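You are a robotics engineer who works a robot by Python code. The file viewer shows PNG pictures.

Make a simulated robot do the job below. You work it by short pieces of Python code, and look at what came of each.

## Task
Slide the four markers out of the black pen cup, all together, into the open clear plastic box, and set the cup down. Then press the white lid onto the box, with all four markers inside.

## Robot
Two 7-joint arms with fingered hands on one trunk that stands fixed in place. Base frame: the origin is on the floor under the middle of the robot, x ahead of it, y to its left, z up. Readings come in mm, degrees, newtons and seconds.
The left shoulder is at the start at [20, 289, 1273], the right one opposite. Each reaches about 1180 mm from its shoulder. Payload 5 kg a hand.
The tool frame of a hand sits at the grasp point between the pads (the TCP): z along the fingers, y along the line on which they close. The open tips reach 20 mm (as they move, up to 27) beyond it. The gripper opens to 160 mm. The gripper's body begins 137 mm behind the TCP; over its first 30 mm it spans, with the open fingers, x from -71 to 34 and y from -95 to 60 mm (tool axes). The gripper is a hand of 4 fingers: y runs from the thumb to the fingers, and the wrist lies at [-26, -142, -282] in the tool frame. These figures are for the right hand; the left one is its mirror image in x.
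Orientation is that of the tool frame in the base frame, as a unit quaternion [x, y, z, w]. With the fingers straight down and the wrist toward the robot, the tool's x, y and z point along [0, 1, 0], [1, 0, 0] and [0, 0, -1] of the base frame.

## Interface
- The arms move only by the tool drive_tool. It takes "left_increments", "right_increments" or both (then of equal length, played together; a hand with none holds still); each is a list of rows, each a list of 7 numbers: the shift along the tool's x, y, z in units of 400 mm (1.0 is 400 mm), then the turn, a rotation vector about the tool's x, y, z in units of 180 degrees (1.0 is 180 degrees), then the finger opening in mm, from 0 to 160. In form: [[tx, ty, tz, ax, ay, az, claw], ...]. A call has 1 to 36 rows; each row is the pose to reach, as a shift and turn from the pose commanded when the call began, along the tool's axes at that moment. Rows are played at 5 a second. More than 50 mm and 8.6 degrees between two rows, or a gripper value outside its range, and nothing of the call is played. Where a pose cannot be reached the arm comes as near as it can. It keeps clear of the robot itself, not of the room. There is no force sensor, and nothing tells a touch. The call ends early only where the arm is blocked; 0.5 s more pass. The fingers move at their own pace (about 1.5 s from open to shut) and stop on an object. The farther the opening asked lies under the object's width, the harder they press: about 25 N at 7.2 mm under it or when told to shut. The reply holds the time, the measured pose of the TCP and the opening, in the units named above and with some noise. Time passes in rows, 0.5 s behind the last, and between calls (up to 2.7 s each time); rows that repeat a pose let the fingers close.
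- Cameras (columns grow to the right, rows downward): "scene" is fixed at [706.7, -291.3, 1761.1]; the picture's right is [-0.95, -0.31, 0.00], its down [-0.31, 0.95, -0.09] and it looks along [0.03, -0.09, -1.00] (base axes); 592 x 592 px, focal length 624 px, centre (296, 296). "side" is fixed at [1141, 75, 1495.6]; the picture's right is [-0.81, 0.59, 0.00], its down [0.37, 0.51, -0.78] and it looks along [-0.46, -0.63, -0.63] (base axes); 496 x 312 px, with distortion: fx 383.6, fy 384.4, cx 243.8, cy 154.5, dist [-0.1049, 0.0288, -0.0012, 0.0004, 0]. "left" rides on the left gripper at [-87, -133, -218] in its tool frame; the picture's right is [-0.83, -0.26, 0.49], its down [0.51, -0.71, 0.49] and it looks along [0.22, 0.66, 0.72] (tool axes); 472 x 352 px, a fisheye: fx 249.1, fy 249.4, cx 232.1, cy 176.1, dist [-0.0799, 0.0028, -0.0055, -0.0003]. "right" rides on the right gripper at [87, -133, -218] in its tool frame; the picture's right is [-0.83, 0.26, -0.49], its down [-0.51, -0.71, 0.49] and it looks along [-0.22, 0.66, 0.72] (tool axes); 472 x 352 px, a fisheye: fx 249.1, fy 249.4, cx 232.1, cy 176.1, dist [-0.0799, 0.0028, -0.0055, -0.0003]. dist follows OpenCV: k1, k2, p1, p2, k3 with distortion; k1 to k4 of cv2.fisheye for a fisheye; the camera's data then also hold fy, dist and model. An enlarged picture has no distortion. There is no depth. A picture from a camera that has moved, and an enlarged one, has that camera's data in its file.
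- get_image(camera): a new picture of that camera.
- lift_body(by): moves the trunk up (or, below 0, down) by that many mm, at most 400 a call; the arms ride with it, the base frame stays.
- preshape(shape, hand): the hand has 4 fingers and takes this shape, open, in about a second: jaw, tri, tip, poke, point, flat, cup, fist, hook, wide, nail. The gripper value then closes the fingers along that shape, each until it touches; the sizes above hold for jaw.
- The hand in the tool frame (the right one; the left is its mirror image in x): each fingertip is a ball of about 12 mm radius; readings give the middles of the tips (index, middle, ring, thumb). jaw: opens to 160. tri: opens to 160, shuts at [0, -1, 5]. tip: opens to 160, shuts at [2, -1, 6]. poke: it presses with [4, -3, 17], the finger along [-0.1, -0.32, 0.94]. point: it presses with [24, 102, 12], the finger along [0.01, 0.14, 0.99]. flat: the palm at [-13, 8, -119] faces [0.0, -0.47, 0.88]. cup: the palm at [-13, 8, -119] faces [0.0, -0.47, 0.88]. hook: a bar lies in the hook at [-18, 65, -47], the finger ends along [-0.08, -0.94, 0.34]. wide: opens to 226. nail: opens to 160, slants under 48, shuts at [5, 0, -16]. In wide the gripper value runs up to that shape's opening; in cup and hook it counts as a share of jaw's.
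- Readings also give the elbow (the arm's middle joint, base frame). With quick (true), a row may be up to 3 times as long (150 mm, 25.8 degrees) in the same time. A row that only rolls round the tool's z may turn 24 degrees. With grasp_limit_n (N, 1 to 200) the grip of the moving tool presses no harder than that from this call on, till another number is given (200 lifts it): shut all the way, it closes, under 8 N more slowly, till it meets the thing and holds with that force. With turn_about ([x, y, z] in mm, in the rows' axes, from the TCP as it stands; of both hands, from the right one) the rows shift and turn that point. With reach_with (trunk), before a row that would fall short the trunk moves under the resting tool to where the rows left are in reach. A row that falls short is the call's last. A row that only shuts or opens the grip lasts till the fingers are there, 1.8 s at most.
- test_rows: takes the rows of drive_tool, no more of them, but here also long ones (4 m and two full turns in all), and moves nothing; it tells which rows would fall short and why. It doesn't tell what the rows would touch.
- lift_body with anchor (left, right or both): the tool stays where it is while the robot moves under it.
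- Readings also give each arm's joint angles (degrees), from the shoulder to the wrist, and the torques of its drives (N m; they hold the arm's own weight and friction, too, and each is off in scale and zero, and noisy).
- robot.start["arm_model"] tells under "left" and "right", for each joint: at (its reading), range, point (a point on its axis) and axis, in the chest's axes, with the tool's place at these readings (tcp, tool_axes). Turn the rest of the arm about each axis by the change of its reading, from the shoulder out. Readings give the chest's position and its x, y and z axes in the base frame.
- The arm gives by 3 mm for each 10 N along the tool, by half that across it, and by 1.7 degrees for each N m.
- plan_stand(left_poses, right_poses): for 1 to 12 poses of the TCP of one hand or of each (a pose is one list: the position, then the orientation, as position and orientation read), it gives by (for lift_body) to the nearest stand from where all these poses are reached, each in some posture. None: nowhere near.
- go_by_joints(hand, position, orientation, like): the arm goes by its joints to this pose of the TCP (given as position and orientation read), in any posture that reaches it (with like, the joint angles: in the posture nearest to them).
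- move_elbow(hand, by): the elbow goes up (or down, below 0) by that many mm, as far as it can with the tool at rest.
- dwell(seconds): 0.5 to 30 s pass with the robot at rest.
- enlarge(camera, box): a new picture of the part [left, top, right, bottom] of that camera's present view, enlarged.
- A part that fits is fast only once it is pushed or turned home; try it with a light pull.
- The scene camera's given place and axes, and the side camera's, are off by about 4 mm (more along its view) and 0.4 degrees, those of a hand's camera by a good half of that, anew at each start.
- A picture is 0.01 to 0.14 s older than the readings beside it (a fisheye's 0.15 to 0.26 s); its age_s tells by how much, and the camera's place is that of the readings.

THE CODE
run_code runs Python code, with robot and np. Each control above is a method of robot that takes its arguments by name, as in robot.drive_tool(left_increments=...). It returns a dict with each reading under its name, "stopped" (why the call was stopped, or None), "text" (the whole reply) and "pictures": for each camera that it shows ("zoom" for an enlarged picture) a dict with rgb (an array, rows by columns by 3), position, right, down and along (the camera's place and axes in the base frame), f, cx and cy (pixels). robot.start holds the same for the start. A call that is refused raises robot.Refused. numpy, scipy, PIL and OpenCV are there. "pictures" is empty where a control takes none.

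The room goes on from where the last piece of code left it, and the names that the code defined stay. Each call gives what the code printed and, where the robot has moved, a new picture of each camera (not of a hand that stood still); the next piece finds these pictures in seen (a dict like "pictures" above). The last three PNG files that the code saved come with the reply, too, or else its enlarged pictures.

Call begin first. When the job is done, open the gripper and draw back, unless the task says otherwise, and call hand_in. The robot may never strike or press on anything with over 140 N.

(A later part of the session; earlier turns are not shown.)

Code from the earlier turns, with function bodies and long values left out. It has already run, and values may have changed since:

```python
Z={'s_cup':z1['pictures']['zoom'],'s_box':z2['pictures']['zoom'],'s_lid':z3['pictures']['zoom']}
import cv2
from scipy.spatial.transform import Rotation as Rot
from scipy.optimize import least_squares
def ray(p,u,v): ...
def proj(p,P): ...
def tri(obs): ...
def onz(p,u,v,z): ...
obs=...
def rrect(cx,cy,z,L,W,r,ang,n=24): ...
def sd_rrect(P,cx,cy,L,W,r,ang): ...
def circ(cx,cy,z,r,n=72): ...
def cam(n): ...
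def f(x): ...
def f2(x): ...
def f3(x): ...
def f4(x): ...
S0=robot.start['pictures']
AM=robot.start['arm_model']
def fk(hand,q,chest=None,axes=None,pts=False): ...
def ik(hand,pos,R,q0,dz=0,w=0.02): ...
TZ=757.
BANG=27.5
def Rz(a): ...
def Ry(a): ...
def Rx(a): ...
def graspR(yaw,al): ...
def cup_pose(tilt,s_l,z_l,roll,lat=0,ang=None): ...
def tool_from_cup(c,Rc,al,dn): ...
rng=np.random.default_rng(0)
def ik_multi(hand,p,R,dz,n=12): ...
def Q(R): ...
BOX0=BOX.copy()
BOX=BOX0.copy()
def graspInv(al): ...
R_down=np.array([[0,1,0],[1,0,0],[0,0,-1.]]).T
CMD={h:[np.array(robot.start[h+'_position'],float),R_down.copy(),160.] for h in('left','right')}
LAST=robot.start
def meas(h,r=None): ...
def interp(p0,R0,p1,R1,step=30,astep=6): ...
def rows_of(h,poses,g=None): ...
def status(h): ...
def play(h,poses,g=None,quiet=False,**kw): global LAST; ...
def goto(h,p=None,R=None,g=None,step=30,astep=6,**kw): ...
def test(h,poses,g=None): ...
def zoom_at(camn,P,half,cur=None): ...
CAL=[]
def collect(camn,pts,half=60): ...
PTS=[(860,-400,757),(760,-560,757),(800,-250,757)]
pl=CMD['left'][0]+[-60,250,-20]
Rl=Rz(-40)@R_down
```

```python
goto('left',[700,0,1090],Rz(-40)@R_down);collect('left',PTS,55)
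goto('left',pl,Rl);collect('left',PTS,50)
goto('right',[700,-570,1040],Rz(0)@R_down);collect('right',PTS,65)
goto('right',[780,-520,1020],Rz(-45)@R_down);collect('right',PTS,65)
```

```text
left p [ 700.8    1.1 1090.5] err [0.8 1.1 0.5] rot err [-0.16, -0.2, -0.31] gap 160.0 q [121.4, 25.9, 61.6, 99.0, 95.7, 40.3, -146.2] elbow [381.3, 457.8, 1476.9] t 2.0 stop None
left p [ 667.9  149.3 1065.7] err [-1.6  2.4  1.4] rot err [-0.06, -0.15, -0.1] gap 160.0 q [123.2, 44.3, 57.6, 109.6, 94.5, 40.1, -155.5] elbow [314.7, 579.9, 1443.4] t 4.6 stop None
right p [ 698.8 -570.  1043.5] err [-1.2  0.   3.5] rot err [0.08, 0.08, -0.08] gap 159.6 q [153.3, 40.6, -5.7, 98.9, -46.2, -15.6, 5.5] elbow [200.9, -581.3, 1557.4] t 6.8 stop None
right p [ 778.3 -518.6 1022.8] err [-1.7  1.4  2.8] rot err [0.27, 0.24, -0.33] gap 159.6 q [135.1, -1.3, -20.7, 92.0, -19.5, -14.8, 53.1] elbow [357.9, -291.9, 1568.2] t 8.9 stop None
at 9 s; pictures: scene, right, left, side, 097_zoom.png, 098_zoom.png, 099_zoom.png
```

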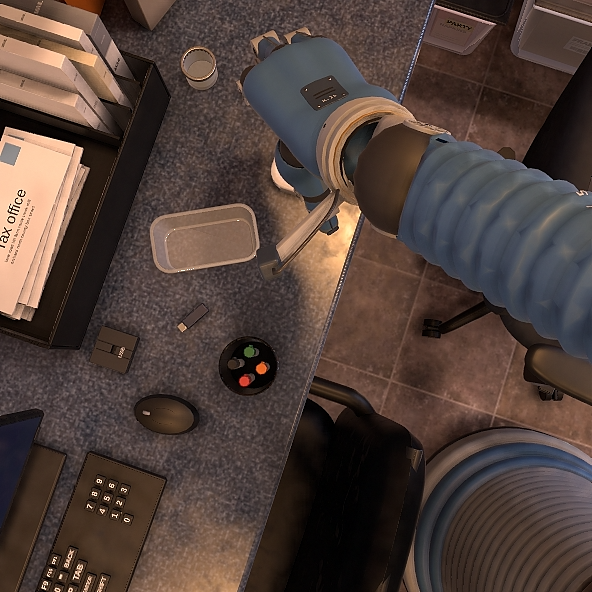

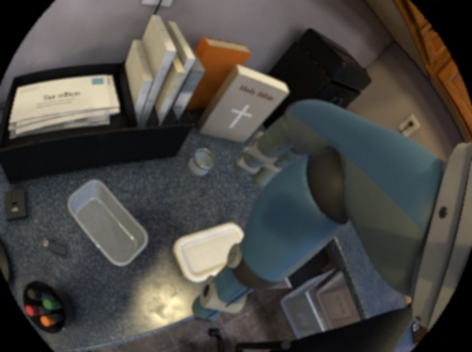

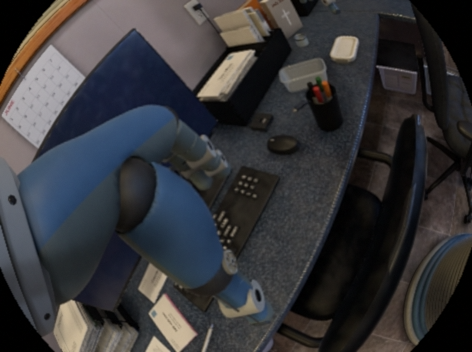

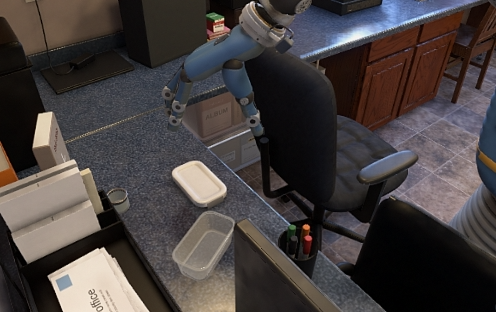

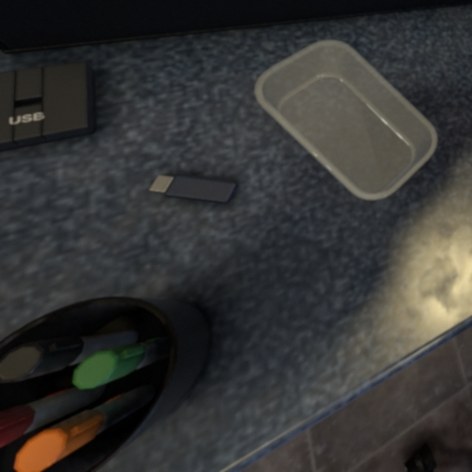

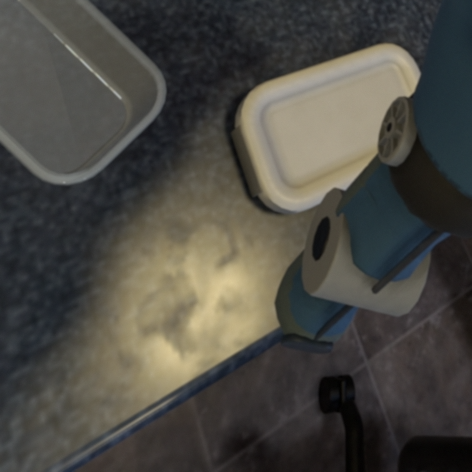

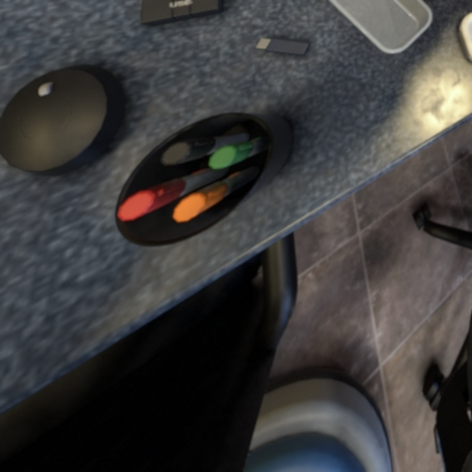

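```python
goto('right',[790,-480,1030],Rz(-62)@R_down@Rx(15));robot.dwell(seconds=0.6);collect('right',PTS,60)
goto('right',[760,-560,1030],Rz(-30)@R_down@Ry(20));robot.dwell(seconds=0.6);collect('right',PTS,60)
goto('right',[720,-480,1040],Rz(15)@R_down@Rx(-15));robot.dwell(seconds=0.6);collect('right',PTS,60)
X0,X1,Y0,Y1=660,1040,-760,-120
def ortho(p,z=757,res=0.5,box=None):
    x0,x1,y0,y1=box or (X0,X1,Y0,Y1)
    xs=np.arange(x0,x1,res);ys=np.arange(y0,y1,res);xx,yy=np.meshgrid(xs,ys)
    P=np.c_[xx.ravel(),yy.ravel(),np.full(xx.size,z)]
    uv=proj(p,P).astype(np.float32)-0.5
    mx=uv[:,0].reshape(xx.shape);my=uv[:,1].reshape(xx.shape)
    H,W=p['rgb'].shape[:2]
    ok=(mx>1)&(mx<W-2)&(my>1)&(my<H-2)&(((P-p['position'])@p['along']).reshape(xx.shape)>0)
    return cv2.remap(np.ascontiguousarray(p['rgb']),mx,my,cv2.INTER_LINEAR),ok
def hp(im):
    g=np.log(im.astype(np.float32).mean(2)+8);return cv2.GaussianBlur(g,(0,0),2)-cv2.GaussianBlur(g,(0,0),10)
OR=[ortho(p) for n,p,k in CAL];HP=[hp(o[0]) for o in OR]
sc=[i for i,c in enumerate(CAL) if c[0]=='scene']
M=[] # (point id, cal idx, u,v)
pid=0;PW=[]
for gx in np.arange(690,1020,25):
  for gy in np.arange(-730,-150,25):
    ix,iy=int((gx-X0)*2),int((gy-Y0)*2);h=32
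    ref=[i for i in sc if OR[i][1][iy-h:iy+h,ix-h:ix+h].all()]
    if not ref: continue
    if sd_rrect(np.array([[gx,gy]]),*BOX,165,93,28,BANG)[0]<35 or sd_rrect(np.array([[gx,gy]]),784,-625,172,98,28,91)[0]<28 or np.hypot(gx-765,gy+252)<75 or np.hypot(gx-890,gy+300)<50 or np.hypot(gx-885,gy+155)<80 or np.hypot(gx-995,gy+230)<70 or np.hypot(gx-965,gy+670)<55: continue
    T=HP[ref[0]][iy-h:iy+h,ix-h:ix+h];ms=[(ref[0],gx,gy)];seenk={CAL[ref[0]][2]}
    for i in range(len(CAL)):
        if CAL[i][2] in seenk or not OR[i][1][iy-h:iy+h,ix-h:ix+h].all(): continue
        s=44;a0,b0=max(0,iy-h-s),max(0,ix-h-s)
        r=cv2.matchTemplate(HP[i][a0:iy+h+s,b0:ix+h+s],T,cv2.TM_CCOEFF_NORMED)
        j,k=np.unravel_index(r.argmax(),r.shape)
        if r[j,k]>0.72 and 0<j<r.shape[0]-1 and 0<k<r.shape[1]-1:
            dj=(r[j-1,k]-r[j+1,k])/(2*(r[j-1,k]-2*r[j,k]+r[j+1,k]));dk=(r[j,k-1]-r[j,k+1])/(2*(r[j,k-1]-2*r[j,k]+r[j,k+1]))
            ms.append((i,X0+(b0+k+dk+h)/2,Y0+(a0+j+dj+h)/2));seenk.add(CAL[i][2])
    if len(ms)>2:
        for i,x,y in ms: M.append((pid,i,*proj(CAL[i][1],[x,y,757])[0],x-gx,y-gy))
        pid+=1;PW.append((gx,gy))
M=np.array(M);print(pid,len(M))
for k in sorted(set(c[2] for c in CAL)):
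    m=M[[CAL[int(i)][2]==k for i in M[:,1]]];print(CAL[k][0],k,len(m),np.median(m[:,4:],0) if len(m) else '',m[:,4:].std(0) if len(m) else '')
```

```text
right p [ 787.8 -478.9 1033.4] err [-2.2  1.1  3.4] rot err [0.0, 0.16, 0.04] gap 159.6 q [131.4, 3.0, -15.6, 75.4, -10.5, -42.5, 57.6] elbow [378.0, -323.4, 1545.8] t 10.6 stop None
right p [ 757.4 -559.9 1033.6] err [-2.6  0.1  3.6] rot err [-0.24, 0.09, -0.37] gap 159.6 q [146.3, 33.2, -10.0, 96.8, -26.7, -3.6, 27.6] elbow [254.5, -539.9, 1565.8] t 14.1 stop None
right p [ 718.6 -478.9 1043.1] err [-1.4  1.1  3.1] rot err [-0.03, 0.24, -0.08] gap 159.6 q [153.6, 46.7, -2.4, 108.1, -54.3, 1.9, -1.0] elbow [188.1, -615.5, 1531.6] t 17.8 stop None
97 663
left 0 73 [-10.2  -4.9] [1.1 0.8]
right 3 73 [-8.2  1.8] [0.9 2.8]
scene 6 97 [0. 0.] [0. 0.]
side 11 44 [-5.9  4.3] [1.  3.7]
left 13 55 [-16.1  -3.2] [0.7 0.6]
left 16 54 [-10.1  -6.3] [1.3 1.6]
right 19 65 [-8.4  3.7] [0.7 2.7]
right 22 58 [-7.7 -2.1] [0.9 0.6]
right 25 39 [-10.6   0.3] [0.7 0.7]
right 28 53 [-7.8  1.2] [0.9 3.7]
right 31 52 [-8.9  1.2] [0.9 3.3]
at 18 s; pictures: scene, right, side, 116_zoom.png, 117_zoom.png, 118_zoom.png
```

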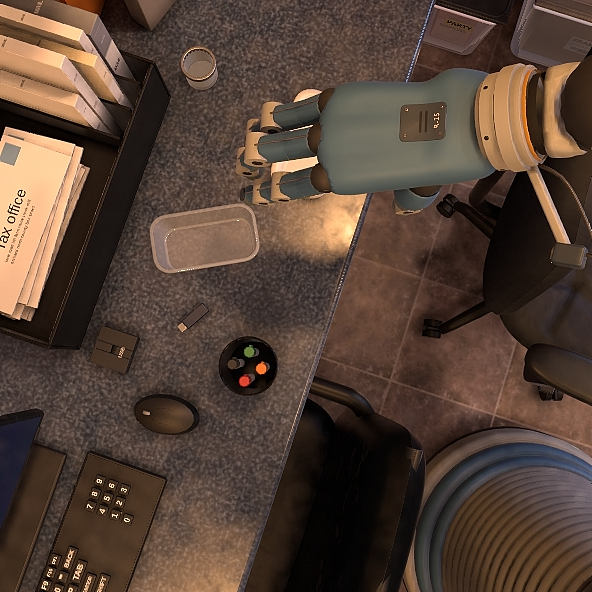

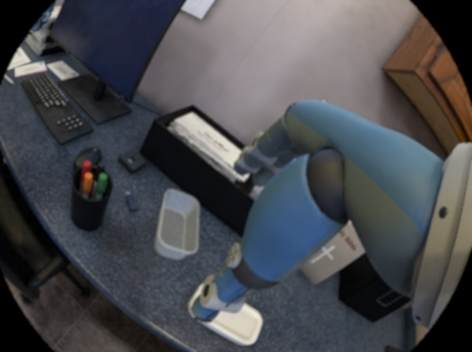

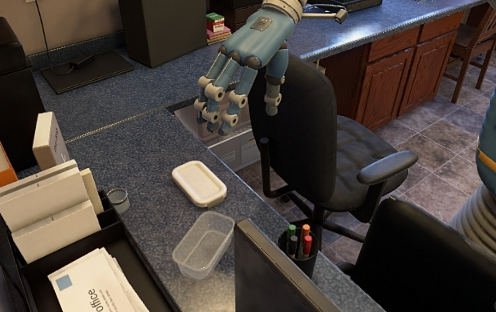

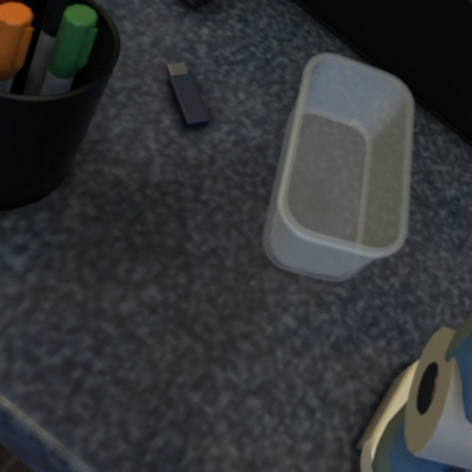

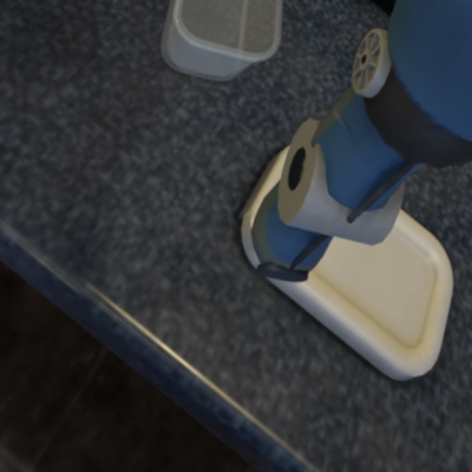

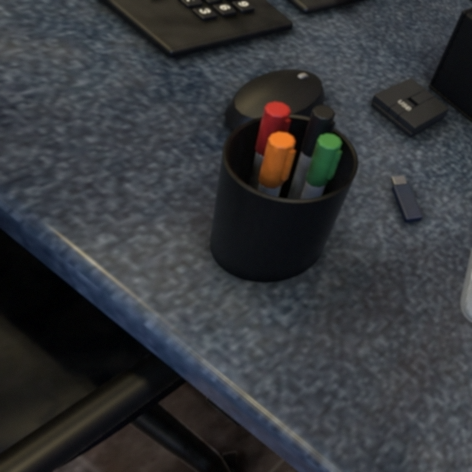

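```python
names=['scene','side','left','right'];ks=sorted(set(c[2] for c in CAL if c[0] in('left','right')))
def corr(p,x6,x6w=None):
    q=dict(p);A=np.c_[p['right'],p['down'],p['along']]
    u,_,vt=np.linalg.svd(A);A=u@vt
    pos=p['position']+A@x6[:3];A=A@Rot.from_rotvec(np.radians(x6[3:6])).as_matrix()
    if x6w is not None: pos=pos+x6w[:3];A=Rot.from_rotvec(np.radians(x6w[3:])).as_matrix()@A
    q['position']=pos;q['right'],q['down'],q['along']=A.T;return q
def hits(x):
    out=np.zeros((len(M),2))
    for i in np.unique(M[:,1]).astype(int):
        n,p,k=CAL[i];m=M[:,1]==i
        q=corr(p,x[6*names.index(n):][:6],x[25+6*ks.index(k):][:6] if k in ks else None)
        d=q['along']+np.outer((M[m,2]-p['cx'])/p['f'],q['right'])+np.outer((M[m,3]-p['cy'])/p['f'],q['down'])
        out[m]=(q['position']+d*((x[24]-q['position'][2])/d[:,2])[:,None])[:,:2]
    return out
ids=M[:,0].astype(int);cnt=np.bincount(ids)
def resid(x):
    H=hits(x);mean=np.c_[np.bincount(ids,H[:,0])/cnt,np.bincount(ids,H[:,1])/cnt];return H-mean[ids]
sig=np.r_[np.tile([3,3,5,.3,.3,.3],2),np.tile([2,2,3,.2,.2,.2],2),1000,np.tile([.4,.4,.4,.08,.08,.08],len(ks))]
x0=np.zeros(len(sig));x0[24]=757
sol=least_squares(lambda x:np.r_[resid(x).ravel()/0.3,(x-x0)/sig],x0,loss='soft_l1',f_scale=2,x_scale=np.minimum(sig,3))
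XC=sol.x;print('rms',resid(XC).std(0).round(3).tolist(),'table',XC[24])
cov=np.linalg.inv(sol.jac.T@sol.jac);print('sd table',np.sqrt(cov[24,24]))
for i,n in enumerate(names): print(n,XC[6*i:6*i+6].round(2).tolist(),np.sqrt(np.diag(cov))[6*i:6*i+6].round(2).tolist())
print(XC[25:].reshape(-1,6).round(2).tolist())
def C(p,n): return corr(p,XC[6*names.index(n):][:6])
def cam(n): return C(Z[n],{'s':'scene','d':'side','l':'left','r':'right'}[n[0]])
for k,o in obs.items():
    X,res=tri([(cam(n),*uv) for n,uv in zip(['s_cup','d_cup','l_cup','r_cup'],o)]);print(k,X,res)
s=least_squares(f,[760,-256,870,42]);print('cup rim',s.x,s.fun)
s2=least_squares(f2,[760,40]);print('cup base',s2.x,s2.fun)
s3=least_squares(f3,[880,-390,820,165,90,25,27]);print('box rim',s3.x,s3.fun)
s4=least_squares(f4,[770,-620,780,170,95,25,90]);print('lid',s4.x,s4.fun)
```

```text
rms [0.296, 1.414] table 758.8727504595373
sd table 1.3018525276248585
scene [1.28, 3.79, 6.09, 0.09, 0.48, -0.24] [1.68, 1.5, 1.72, 0.08, 0.1, 0.07]
side [2.34, -3.35, 2.93, 0.07, -0.0, -0.0] [1.53, 1.59, 1.56, 0.07, 0.09, 0.06]
left [1.6, -3.09, 3.48, -0.24, -0.25, 0.17] [0.83, 0.93, 1.27, 0.07, 0.07, 0.07]
right [2.27, 1.93, 0.38, 0.02, -0.15, -0.01] [0.88, 0.69, 1.07, 0.06, 0.06, 0.06]
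[[-0.16, 0.02, -0.2, 0.03, 0.11, -0.03], [-0.91, -0.02, 1.3, -0.01, -0.02, -0.03], [-0.43, 0.59, 0.04, -0.07, -0.26, 0.15], [0.63, -1.57, 0.13, 0.03, 0.07, -0.07], [1.03, -0.64, -0.93, -0.1, 0.05, -0.04], [-0.38, 0.45, 0.24, 0.14, 0.09, 0.41], [0.45, -0.21, -0.31, -0.08, -0.17, -0.07], [-0.41, 0.28, -0.12, -0.04, -0.01, -0.03], [0.49, 0.27, 0.13, 0.04, 0.02, 0.02]]
g [ 759.8 -277.1  903. ] [array([-0. , -0.8, -0. ]), array([-0. ,  0.7, -0.4]), array([-0.6, -0.1, -0.2]), array([0.7, 0.2, 0.6])]
k [ 776.3 -253.9  902.6] [array([-0.1, -0.3, -0. ]), array([-0. ,  0.4, -0.2]), array([-0.6,  0.1, -0.3]), array([ 0.8, -0.1,  0.5])]
o [ 736.8 -260.6  903. ] [array([ 0. , -0.5, -0. ]), array([ 0.1,  0.3, -0.3]), array([-0.5, -0.1, -0.2]), array([0.3, 0.3, 0.4])]
r [ 753.2 -237.5  903. ] [array([ 0.1, -0.5, -0. ]), array([ 0.1,  0.2, -0.2]), array([-0.6,  0. , -0.2]), array([0.3, 0.3, 0.4])]
cup rim [ 756.4 -257.4  869.6   41.8] [ 0.4  0.4 -0.4  0.6  0.   0.6 -0.4  0.4  0.1 -0.5  0.6 -0.7  1.2 -1.  -0.5 -0.2 -1.2  0.4]
cup base [758.7  38.7] [-0.5  0.2 -1.   0.7  0.1  1.3 -0.8]
box rim [ 884.4 -417.2  818.4  163.6   92.2   27.8   27.5] [-0.4 -0.2 -0.2  0.2 -0.5 -0.7  0.1 -0.4 -0.7 -0.5 -0.2 -0.2 -0.3 -0.2 -0.8 -0.4 -0.4  1.7 -0.2  2.5  1.8  0.5  0.1  0.1  0.6  1.4  1.7  0.6 -0.8
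 -1.9 -0.8 -0.8 -0.1 -0.4 -0.5  0.2 -0.8 -0.4  0.8  1.4  0.9 -0.5 -1. ]
lid [ 779.7 -622.9  783.8  170.9   97.7   29.2   90.7] [-0.5  0.6  0.3  0.5  0.2  0.5  1.9 -0.5  0.2  0.  -1.  -0.1 -0.2 -1.4 -1.8 -0.9 -0.7 -0.1 -0.3 -0.6 -0.5 -0.3 -1.5  0.3  1.5  1.   2.   1.6 -0.2]
at 18 s; pictures: none, as the robot has not moved
```

```python
r=np.linalg.norm(resid(XC),axis=1);bad=np.unique(ids[r>1.5]);print(len(bad),[PW[i] for i in bad][:20])
M=M[~np.isin(ids,bad)];_,ids=np.unique(M[:,0],return_inverse=True);cnt=np.bincount(ids)
sol=least_squares(lambda x:np.r_[resid(x).ravel()/0.3,(x-x0)/sig],XC,loss='soft_l1',f_scale=2,x_scale=np.minimum(sig,3))
XC=sol.x;print('rms',resid(XC).std(0).round(3).tolist(),'table',XC[24])
for i,n in enumerate(names): print(n,XC[6*i:6*i+6].round(2).tolist())
s=least_squares(f,[760,-256,870,42]);print('cup rim',s.x)
s3=least_squares(f3,[880,-390,820,165,90,25,27]);print('box rim',s3.x)
s4=least_squares(f4,[770,-620,780,170,95,25,90]);print('lid',s4.x)
Z['l_ch']=robot.enlarge(camera='left',box=[340,0,472,200])['pictures']['zoom']
Z['d_ch']=robot.enlarge(camera='side',box=[230,30,496,290])['pictures']['zoom']
Z['s_ch']=robot.enlarge(camera='scene',box=[292,200,592,592])['pictures']['zoom']
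```

```text
4 [(np.int64(690), np.int64(-605)), (np.int64(690), np.int64(-580)), (np.int64(690), np.int64(-555)), (np.int64(690), np.int64(-230))]
rms [0.125, 0.091] table 758.0407376001972
scene [3.27, 4.58, 4.98, 0.1, 0.35, -0.22]
side [0.16, -2.79, -0.09, 0.08, 0.14, -0.0]
left [1.02, -2.21, 2.8, -0.22, -0.27, 0.19]
right [1.77, 1.7, -0.22, 0.01, -0.11, 0.01]
cup rim [ 756.5 -256.6  868.9   41.9]
box rim [ 884.9 -416.8  817.6  164.    92.4   27.8   27.5]
lid [ 779.7 -622.7  783.2  171.2   97.9   29.4   90.6]
at 18 s; pictures: 120_zoom.png, 121_zoom.png, 122_zoom.png
```

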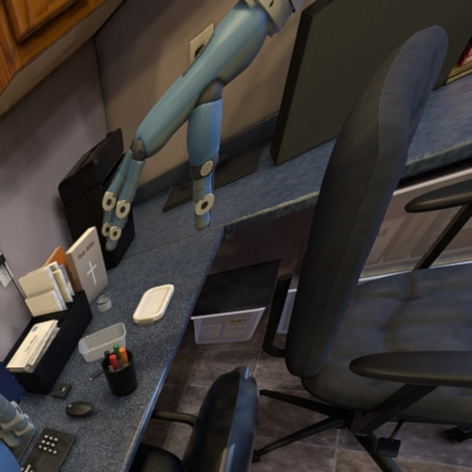

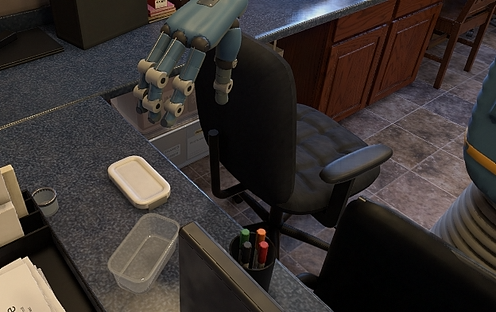

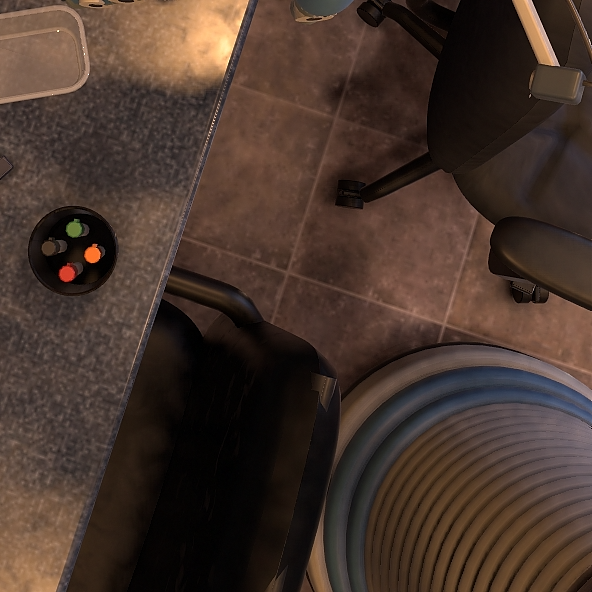

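```python
TZ=758.;BOX=np.array([884.9,-416.8]);BANG=27.5;CUP=np.array([756.5,-256.6]);CUPH=111.
print('ch1',tri([(cam('l_ch'),247,368),(cam('d_ch'),360,199),(cam('s_ch'),328,380)]))
print('ch2 near top',tri([(cam('l_ch'),408,45),(cam('d_ch'),285,63)]))
print('ch2 far top',tri([(cam('l_ch'),438,27),(C(S0['side'],'side'),252,40)]))
print('ch2 arm',tri([(cam('l_ch'),352,365),(cam('d_ch'),322,174),(cam('s_ch'),497,228)]))
print('tray',onz(cam('s_tray'),305,120,758),onz(cam('s_tray'),142,572,758),onz(cam('s_tray'),92,568,900),onz(cam('s_tray'),272,58,900))
print('usb',onz(C(S0['scene'],'scene'),193,317,765))
q=np.array(LAST['right_joint angles'])
for yaw in (-15,0,15):
  for al in (20,30):
    R=Rz(yaw)@graspInv(al);p=np.r_[CUP,TZ+50]
    for dz in (0,-100,100):
        o=ik_multi('right',p,R,dz,6)
        if o:
            P=fk('right',o[0][1],np.array(robot.start['chest position'])+[0,0,dz],pts=True)[2]
            print(yaw,al,dz,round(o[0][0]),o[0][1],'elbow',P[3],'wrist',P[5])
```

```text
ch1 (array([ 496.5, -220.2,  874.3]), [array([ 1.8,  1.7, -1.6]), array([-2.2,  0.7,  1.9]), array([ 0.4, -2.3, -0.3])])
ch2 near top (array([ 459.1, -490.4, 1086.1]), [array([ 15.4,   6.2, -31. ]), array([-15.4,  -6.2,  31. ])])
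ch2 far top (array([ 377.8, -908.4, 1005.9]), [array([  4.1,   2. , -10.1]), array([-4.1, -2. , 10.1])])
ch2 arm (array([ 317.4, -424.5,  683.5]), [array([-1.3, -5. ,  5.3]), array([ 2.6,  4.9, -5.7]), array([-1.3,  0.1,  0.5])])
tray [1028.4 -630.9  758. ] [1027.4 -193.5  758. ] [1018.2 -197.9  900. ] [1023.8 -622.1  900. ]
usb [ 871.2 -298.1  765. ]
-15 20 0 25 [ 88.5  43.6  41.1 106.6 138.9 -50.6  60.6] elbow [ 358.1 -579.7 1237.8] wrist [ 472.4 -328.   929.3]
-15 20 -100 28 [ 112.9   30.5   17.9  115.9  -33.9   58.6 -103.6] elbow [ 391.9 -505.8 1294.6] wrist [ 472.4 -328.   929.2]
-15 20 100 50 [  69.7   43.2   54.8   94.5  -50.8   46.9 -119.2] elbow [ 336.3 -573.3 1234. ] wrist [ 472.4 -328.   929.2]
-15 30 0 37 [103.7  32.1  22.7 107.3 -35.6  48.5 -99.1] elbow [ 401.8 -514.2 1332.8] wrist [ 496.5 -334.4  971.8]
-15 30 -100 29 [ 111.8   42.6   30.6  115.2  -25.4   38.9 -115. ] elbow [ 347.  -577.6 1272. ] wrist [ 496.5 -334.4  971.8]
-15 30 100 48 [ 92.3  25.8  20.7  96.5 -39.6  53.8 -91.8] elbow [ 428.3 -471.4 1356.8] wrist [ 496.5 -334.5  971.8]
0 20 0 43 [101.8  29.9  13.4 100.9 118.3 -57.1  93. ] elbow [ 409.7 -503.7 1319.6] wrist [ 500.6 -399.1  929.3]
0 20 -100 34 [116.7  23.1   3.1 110.  -57.8  60.4 -80.5] elbow [ 402.9 -461.9 1326.9] wrist [ 500.6 -399.1  929.2]
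0 20 100 55 [ 85.9  32.5  23.9  88.7 -67.5  54.5 -88.3] elbow [ 400.7 -516.4 1313.8] wrist [ 500.6 -399.1  929.2]
0 30 0 43 [107.9  24.5   7.8 101.3 -61.7  50.8 -73.3] elbow [ 418.8 -469.2 1365.9] wrist [ 525.5 -399.1  971.8]
0 30 -100 35 [118.2  38.2  17.3 109.1 -63.9  33.7 -80. ] elbow [ 350.2 -556.4 1312.6] wrist [ 525.5 -399.1  971.8]
0 30 100 28 [ 94.9   5.4  -8.5  90.5 129.6 -69.5 118.5] elbow [ 465.3 -335.3 1376.7] wrist [ 525.5 -399.1  971.9]
15 20 0 51 [101.8  28.1   7.4  91.1 -84.4  60.1 -69.3] elbow [ 414.3 -495.  1320.4] wrist [ 546.2 -460.5  929.2]
15 20 -100 26 [ 44.4  61.8 117.5 100.2 137.6  19.   28.2] elbow [ 197.5 -667.5 1013.6] wrist [ 546.2 -460.5  929.3]
15 20 100 58 [ 84.3  35.4  25.9  78.5 -96.5  52.1 -68.9] elbow [ 387.5 -534.8 1304.6] wrist [ 546.2 -460.5  929.2]
15 30 0 44 [ 99.5  44.2  30.2  91.6  68.9 -32.1 128.4] elbow [ 352.3 -587.2 1298. ] wrist [ 570.3 -454.   971.9]
15 30 -100 29 [ 66.1  63.   95.   99.4 135.4  19.7  44.2] elbow [ 234.4 -670.6 1080.9] wrist [ 570.3 -454.   971.9]
15 30 100 6 [ 77.3 -17.  -51.7  80.5 -34.5  97.5 -34.6] elbow [ 439.6 -182.8 1256.4] wrist [ 570.3 -454.   971.8]
at 18 s; pictures: none, as the robot has not moved
```

```python
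AL=20;ROLL=12;GY=5;DN=58;BACK=11
def graspInv(al): return graspR(0,al)@Rz(180)
T_ct=(np.array([-BACK,0,-DN]),graspInv(AL))   # tool in cup frame (origin rim centre)
def tool_of(c,Rc): return c+Rc@T_ct[0],Rc@T_ct[1]
def cup_pose(th,s_l,z_l,roll=None,lat=0):
    roll=ROLL if roll is None else roll
    ang=BANG+180;Rp=Rz(ang)@Ry(90+th);u=Rz(ang)[:,0];n=Rz(ang)[:,1]
    lip=np.r_[BOX,TZ]+u*(s_l-82)+n*lat+[0,0,z_l]
    return lip-Rp[:,0]*42, Rp@Rz(roll)
c0=np.r_[CUP,TZ+CUPH];Rc0=Rz(GY)
pg,Rg=tool_of(c0,Rc0)
cH,RH=cup_pose(-15,110,130)
def carry(t):
    ang=(GY-ROLL+360)+(BANG+180-(GY-ROLL+360))*t;tilt=75*t
    Rc=Rz(ang)@Ry(tilt)@Rz(ROLL)
    pA=pg+[0,0,140];pB=tool_of(cH,RH)[0]
    p=pA+(pB-pA)*t+np.array([-40,0,0])*np.sin(np.pi*t)
    return p,Rc@T_ct[1]
path=[(pg+[0,0,220],Rg),(pg,Rg),(pg+[0,0,140],Rg)]+[carry(t) for t in np.linspace(.125,1,8)]
path+=[tool_of(*cup_pose(*a)) for a in [(0,85,70),(10,78,54),(20,75,46),(30,88,46),(45,110,48),(45,45,110)]]
for p,R in path: print(p,'wrist',p+R@[-26,-142,-282])
r=test('right',path)
print([k for k in r.keys()])
```

```text
[ 745.5 -257.6 1031. ] wrist [ 502.8 -421.3 1151.9]
[ 745.5 -257.6  811. ] wrist [ 502.8 -421.3  931.9]
[ 745.5 -257.6  951. ] wrist [ 502.8 -421.3 1071.9]
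[ 752.1 -274.8  947.6] wrist [ 490.9 -364.3 1102.9]
[ 761.1 -292.1  944.2] wrist [ 505.3 -314.7 1129.7]
[ 774.3 -309.3  940.9] wrist [ 539.7 -279.5 1151.6]
[ 793.2 -326.5  937.5] wrist [ 586.  -260.6 1167.9]
[ 818.1 -343.8  934.1] wrist [ 636.5 -255.  1178. ]
[ 848.7 -361.   930.7] wrist [ 686.  -256.4 1181.6]
[ 883.6 -378.3  927.3] wrist [ 732.9 -257.6 1178.5]
[ 920.8 -395.5  924. ] wrist [ 779.3 -252.6 1168.7]
[ 932.6 -389.4  880.8] wrist [ 736.7 -274.8 1101.7]
[ 929.9 -390.8  874. ] wrist [ 701.6 -293.  1070.7]
[ 922.4 -394.7  873.4] wrist [ 665.9 -311.6 1039.7]
[ 899.7 -406.5  878.7] wrist [ 620.1 -335.5 1009.6]
[ 862.3 -426.   884.3] wrist [ 559.2 -367.2  955.1]
[ 920.  -396.   946.3] wrist [ 616.8 -337.2 1017.1]
every row is in reach
right fingertips at the last pose, as now bent (base frame): [[956.0, -477.0, 971.0], [947.0, -485.0, 944.0], [932.0, -495.0, 920.0], [892.0, -308.0, 935.0]]
['stopped', 'text', 'every row is in reach', 'right fingertips at the last pose, as now bent (base frame)', 'pictures']
at 18 s; pictures: scene, side
```

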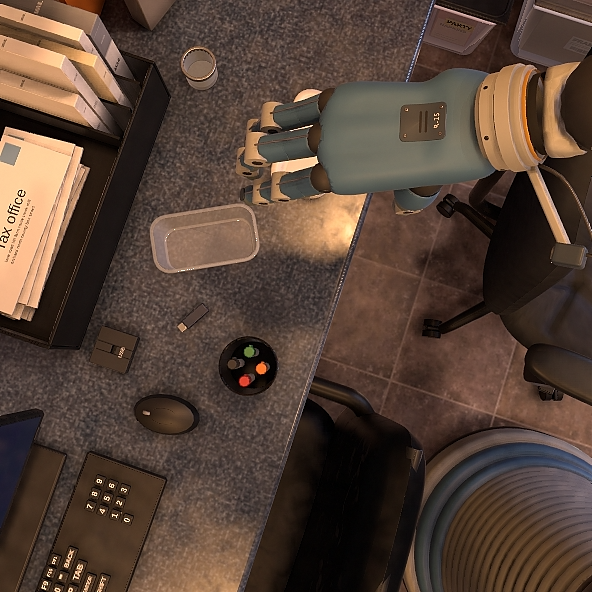

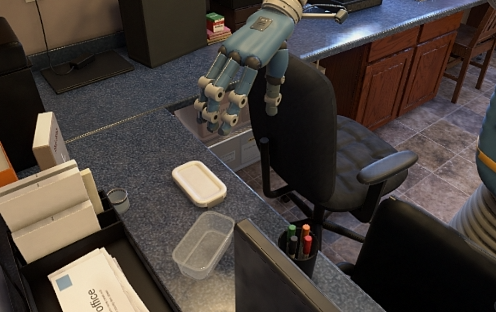

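```python
goto('right',pg+[0,0,230],Rg,g=82)
print(LAST['right_fingertips'])
```

```text
right p [ 744.5 -256.2 1044.4] err [-1.   1.4  3.4] rot err [-0.05, 0.14, -0.14] gap 80.8 q [136.2, 18.6, -5.9, 118.3, -66.2, 59.2, -67.2] elbow [339.1, -434.8, 1556.4] t 22.8 stop None
[[10.0, 53.4, 5.7], [-19.3, 52.7, 7.1], [-47.6, 53.4, 0.1], [0.1, -53.2, 3.6]]
at 23 s; pictures: scene, right, side
```

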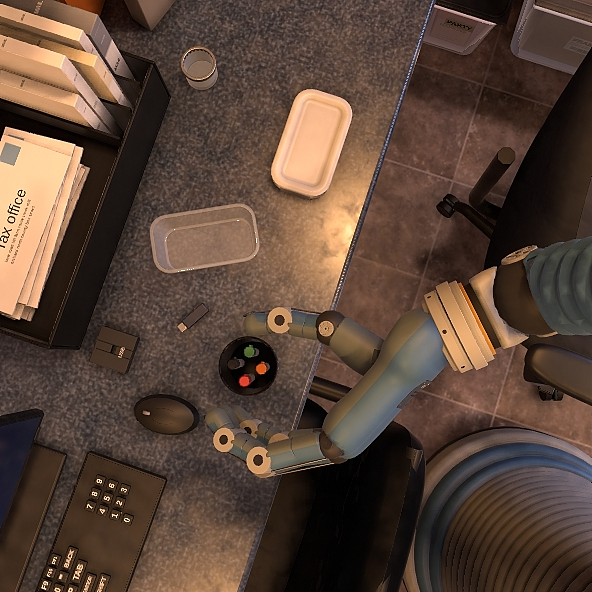

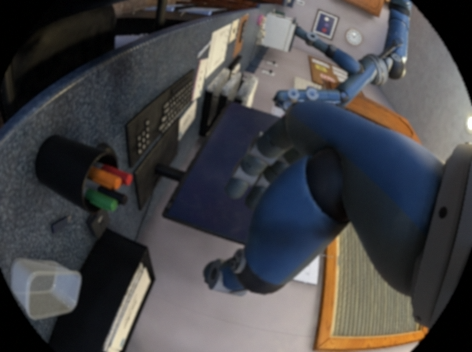

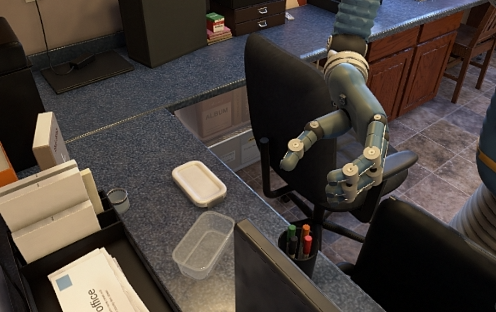

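```python
BACK=6;T_ct=(np.array([-BACK,0,-DN]),graspInv(AL));pg,Rg=tool_of(c0,Rc0)
up=np.array([0,0,70.])
def dense(h,wps,step=25,astep=5):
    out=[];p,R=CMD[h][:2]
    for w in wps: out+=interp(p,R,w[0],w[1],step,astep);p,R=w[:2]
    return out
wps=[(carry(t)[0]+up,carry(t)[1]) for t in np.linspace(0,1,17)]
play('right',dense('right',wps))
for a in [(0,85,70),(20,75,46),(45,110,48),(25,80,46)]:
    p,R=tool_of(*cup_pose(*a));goto('right',p+up,R,astep=4)
z=zoom_at('left',[885,-417,860],45)
z=zoom_at('side',[885,-417,860],80)
```

```text
right p [ 918.6 -397.7  992.3] err [-1.6 -0.7  3.1] rot err [0.25, 0.17, 0.03] gap 80.8 q [120.8, -5.8, -4.1, 69.0, 119.8, 39.6, -70.4] elbow [419.0, -247.6, 1472.9] t 35.2 stop None
right p [ 932.1 -390.1  950.5] err [-1.   0.2  4.6] rot err [-0.06, 0.36, -0.21] gap 80.8 q [117.3, -14.6, -18.3, 77.8, 108.8, 18.3, -36.0] elbow [419.7, -186.5, 1447.4] t 36.6 stop None
right p [ 923.5 -393.7  941.6] err [-0.9  1.2  2.8] rot err [-0.14, 0.0, -0.07] gap 80.8 q [118.7, -1.7, -4.6, 90.1, 42.7, 35.7, 29.4] elbow [431.1, -277.7, 1458.3] t 39.0 stop None
right p [ 863.6 -425.5  953.7] err [-2.2 -0.2  2.8] rot err [-0.22, -0.02, -0.06] gap 80.8 q [114.9, 12.8, 1.2, 102.9, 13.8, 66.9, 58.8] elbow [430.3, -387.3, 1424.1] t 41.5 stop None
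right p [ 913.4 -398.7  945.3] err [-1.4  1.1  3.4] rot err [-0.02, 0.07, -0.01] gap 80.8 q [119.1, 2.1, -2.1, 93.6, 34.8, 41.9, 36.3] elbow [425.2, -307.6, 1460.9] t 43.6 stop None
at 44 s; pictures: scene, right, side, 134_zoom.png, 136_zoom.png
```

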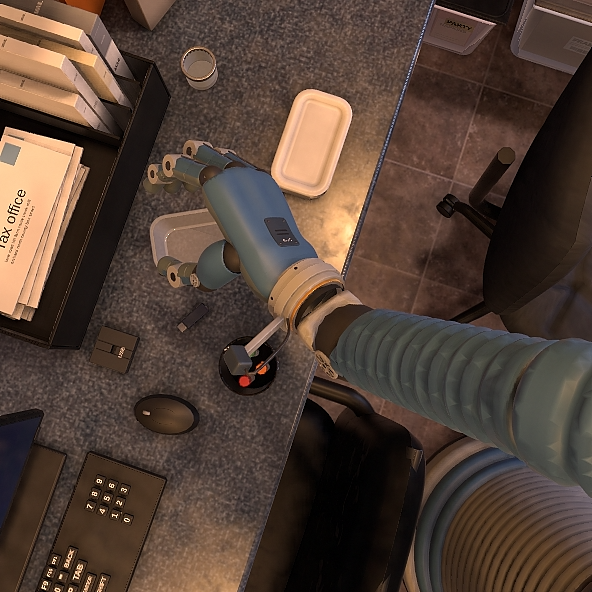

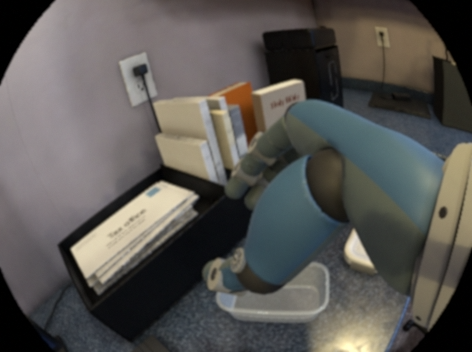

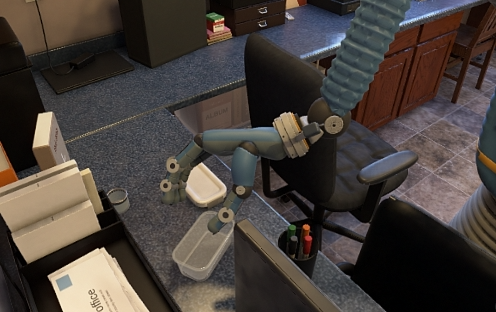

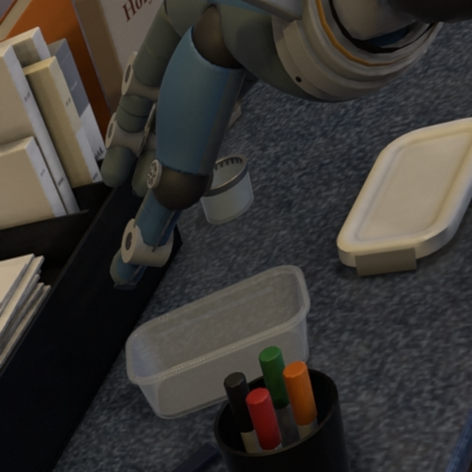

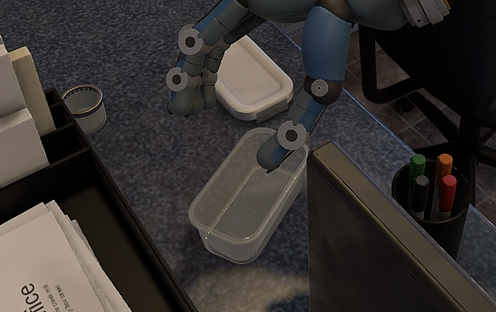

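```python
def settle(h,p,R=None,n=2,tol=0.8):
    # bring the measured pose to p by offsetting the command
    for i in range(n):
        global LAST
        ps=[meas(h,robot.dwell(seconds=0.5))[0] for _ in range(2)]
        e=np.array(p)-np.mean(ps,0)
        if np.linalg.norm(e)<tol: break
        goto(h,CMD[h][0]+e,quiet=True)
    LAST=robot.dwell(seconds=0.5);print('settled',meas(h)[0],'target',np.array(p),'offset',CMD[h][0]-p)
p,R=tool_of(*cup_pose(0,85,70))
play('right',dense('right',[(p+up,R)]+wps[::-1]),g=135)
goto('right',pg+[0,0,90],Rg,g=135,step=20)
z=zoom_at('left',np.r_[CUP,870],50)
z=zoom_at('scene',np.r_[CUP,870],90)
```

```text
right p [ 750.3 -256.1 1025.1] err [-0.2  1.   4.1] rot err [-0.14, -0.12, -0.2] gap 136.1 q [132.7, 37.5, 8.3, 116.7, -70.5, 41.3, -78.2] elbow [307.4, -558.0, 1490.8] t 56.7 stop None
right p [ 749.9 -255.6  904.6] err [-0.6  1.5  3.6] rot err [0.03, -0.27, -0.23] gap 136.1 q [115.4, 36.6, 12.0, 109.7, -70.2, 49.1, -84.5] elbow [364.8, -548.1, 1398.6] t 58.5 stop None
at 59 s; pictures: scene, right, side, 142_zoom.png, 144_zoom.png
```

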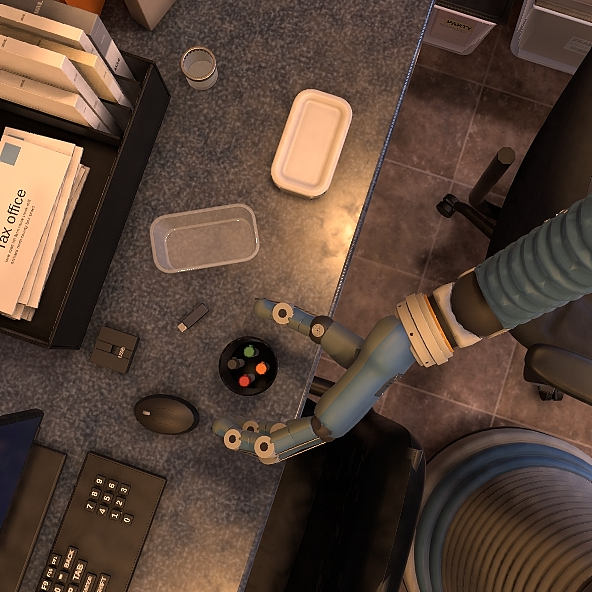

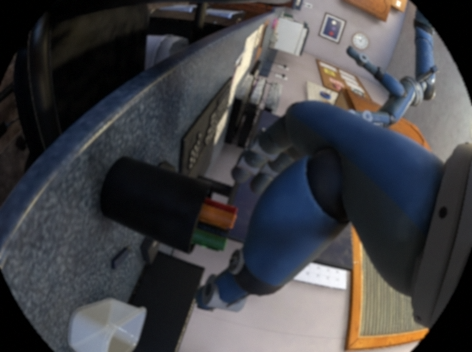

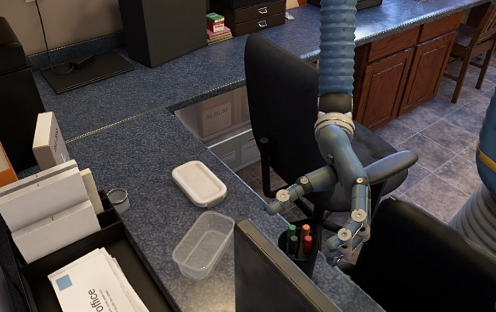

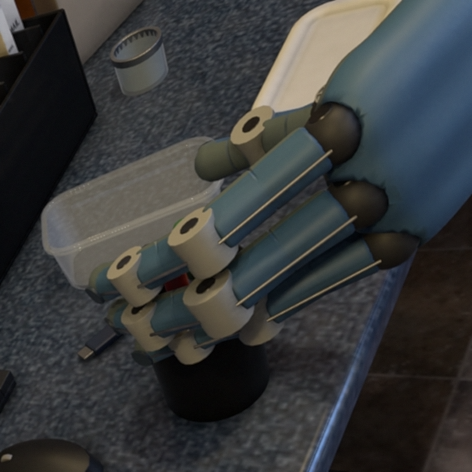

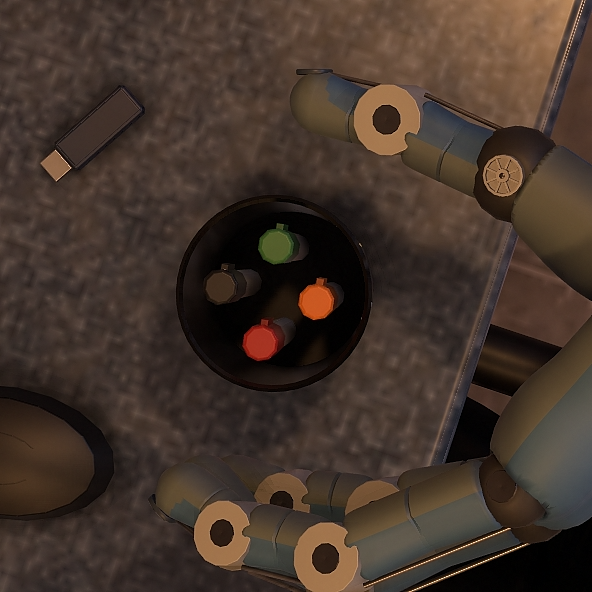

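```python
def tips(h='right',r=None):
    r=r or LAST;p,R=meas(h,r);return p+np.array(r[h+'_fingertips'])@R.T
print(tips(),proj(C(z,'scene'),tips()))
goto('right',pg+[0,0,-2],Rg,step=15)
settle('right',pg)
goto('right',g=100)
print(tips())
z=zoom_at('scene',np.r_[CUP,870],90)
z2=zoom_at('right',np.r_[CUP,810],110)
```

```text
[[ 746.8 -175.9  892.7]
 [ 756.4 -174.8  919.6]
 [ 760.3 -174.1  949.4]
 [ 761.6 -336.9  902.7]] [[230.4 486.2]
 [200.6 488.6]
 [182.5 495.7]
 [319.3 104.9]]
right p [ 751.4 -255.7  812.2] err [0.9 1.4 3.2] rot err [-0.01, -0.12, 0.02] gap 136.1 q [103.1, 34.1, 14.6, 101.6, -70.8, 53.9, -85.3] elbow [392.6, -531.2, 1323.4] t 60.7 stop None
settled [ 751.5 -257.4  812.6] target [ 750.5 -257.1  811. ] offset [ 1.5 -1.4 -1.6]
right p [ 751.5 -257.5  812.5] err [-0.6  1.1  3.1] rot err [-0.02, -0.02, 0.03] gap 100.9 q [103.1, 34.1, 14.5, 101.5, -71.0, 53.8, -85.0] elbow [391.1, -532.6, 1322.2] t 66.0 stop None
[[ 749.1 -195.6  800.6]
 [ 758.  -194.3  828.6]
 [ 763.3 -193.9  856.8]
 [ 761.5 -319.8  810.7]]
at 66 s; pictures: scene, right, side, 156_zoom.png, 158_zoom.png
```

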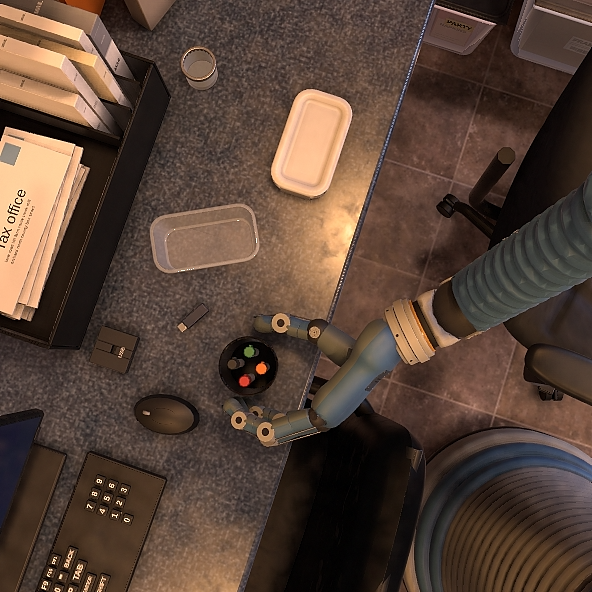

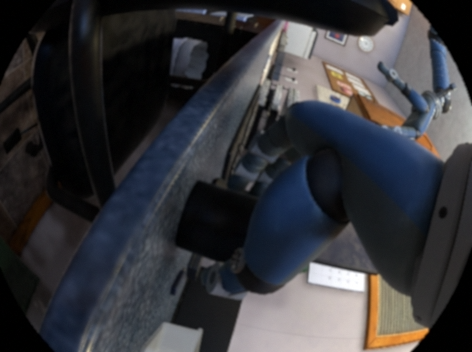

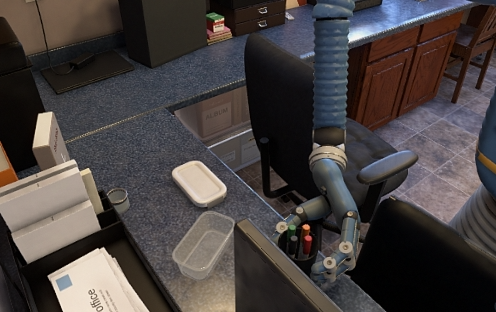

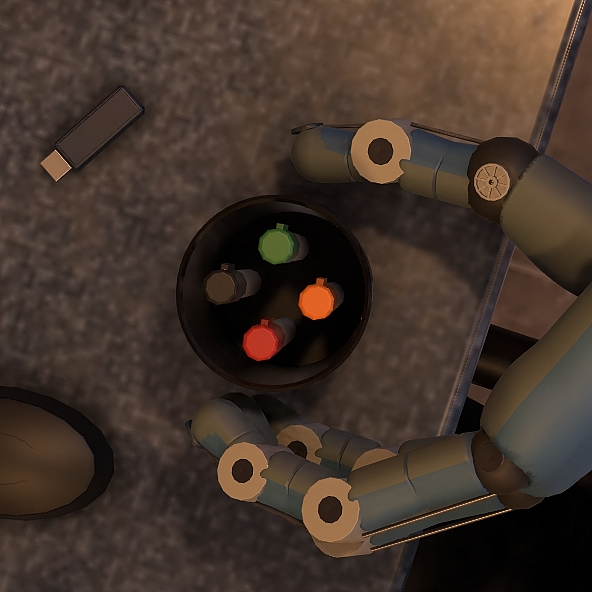

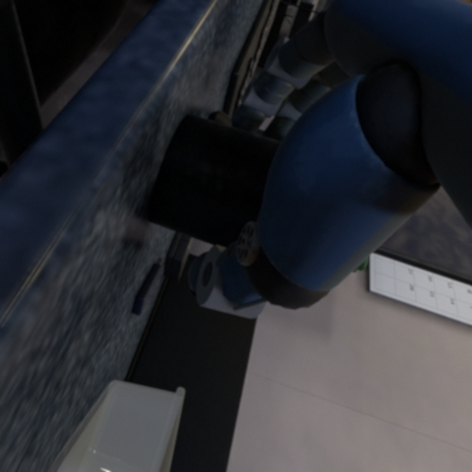

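```python
p,R,_=CMD['right']
play('right',[(p,R,g) for g in (92,86,82,78,74,70,70)],grasp_limit_n=25)
print(LAST['right_fingertips'])
G_pose=meas('right');G_cmd=(p.copy(),R.copy())
zc=zoom_at('scene',np.r_[CUP,870],90)
goto('right',p+[0,0,25],step=6)
print(LAST['right_fingertips'])
zc2=zoom_at('scene',np.r_[CUP,890],90)
zr=zoom_at('right',np.r_[CUP,815],110)
```

```text
right p [ 751.4 -257.3  812.6] err [-0.7  1.3  3.2] rot err [-0.05, 0.14, -0.14] gap 73.7 q [103.2, 34.1, 14.4, 101.5, -70.9, 53.7, -85.0] elbow [392.2, -536.4, 1323.2] t 68.6 stop None
[[10.8, 50.1, 6.1], [-18.7, 50.0, 6.4], [-48.7, 48.8, -0.3], [-0.3, -49.3, 5.6]]
right p [ 750.6 -257.8  838.5] err [-1.5  0.8  4.1] rot err [-0.05, 0.14, -0.14] gap 73.7 q [106.8, 34.7, 13.4, 104.0, -70.7, 52.7, -84.6] elbow [389.1, -536.6, 1343.1] t 70.1 stop None
[[10.8, 50.1, 6.1], [-18.7, 50.0, 6.4], [-48.7, 48.8, -0.3], [-0.3, -49.3, 5.6]]
at 70 s; pictures: scene, right, side, 162_zoom.png, 165_zoom.png, 167_zoom.png
```

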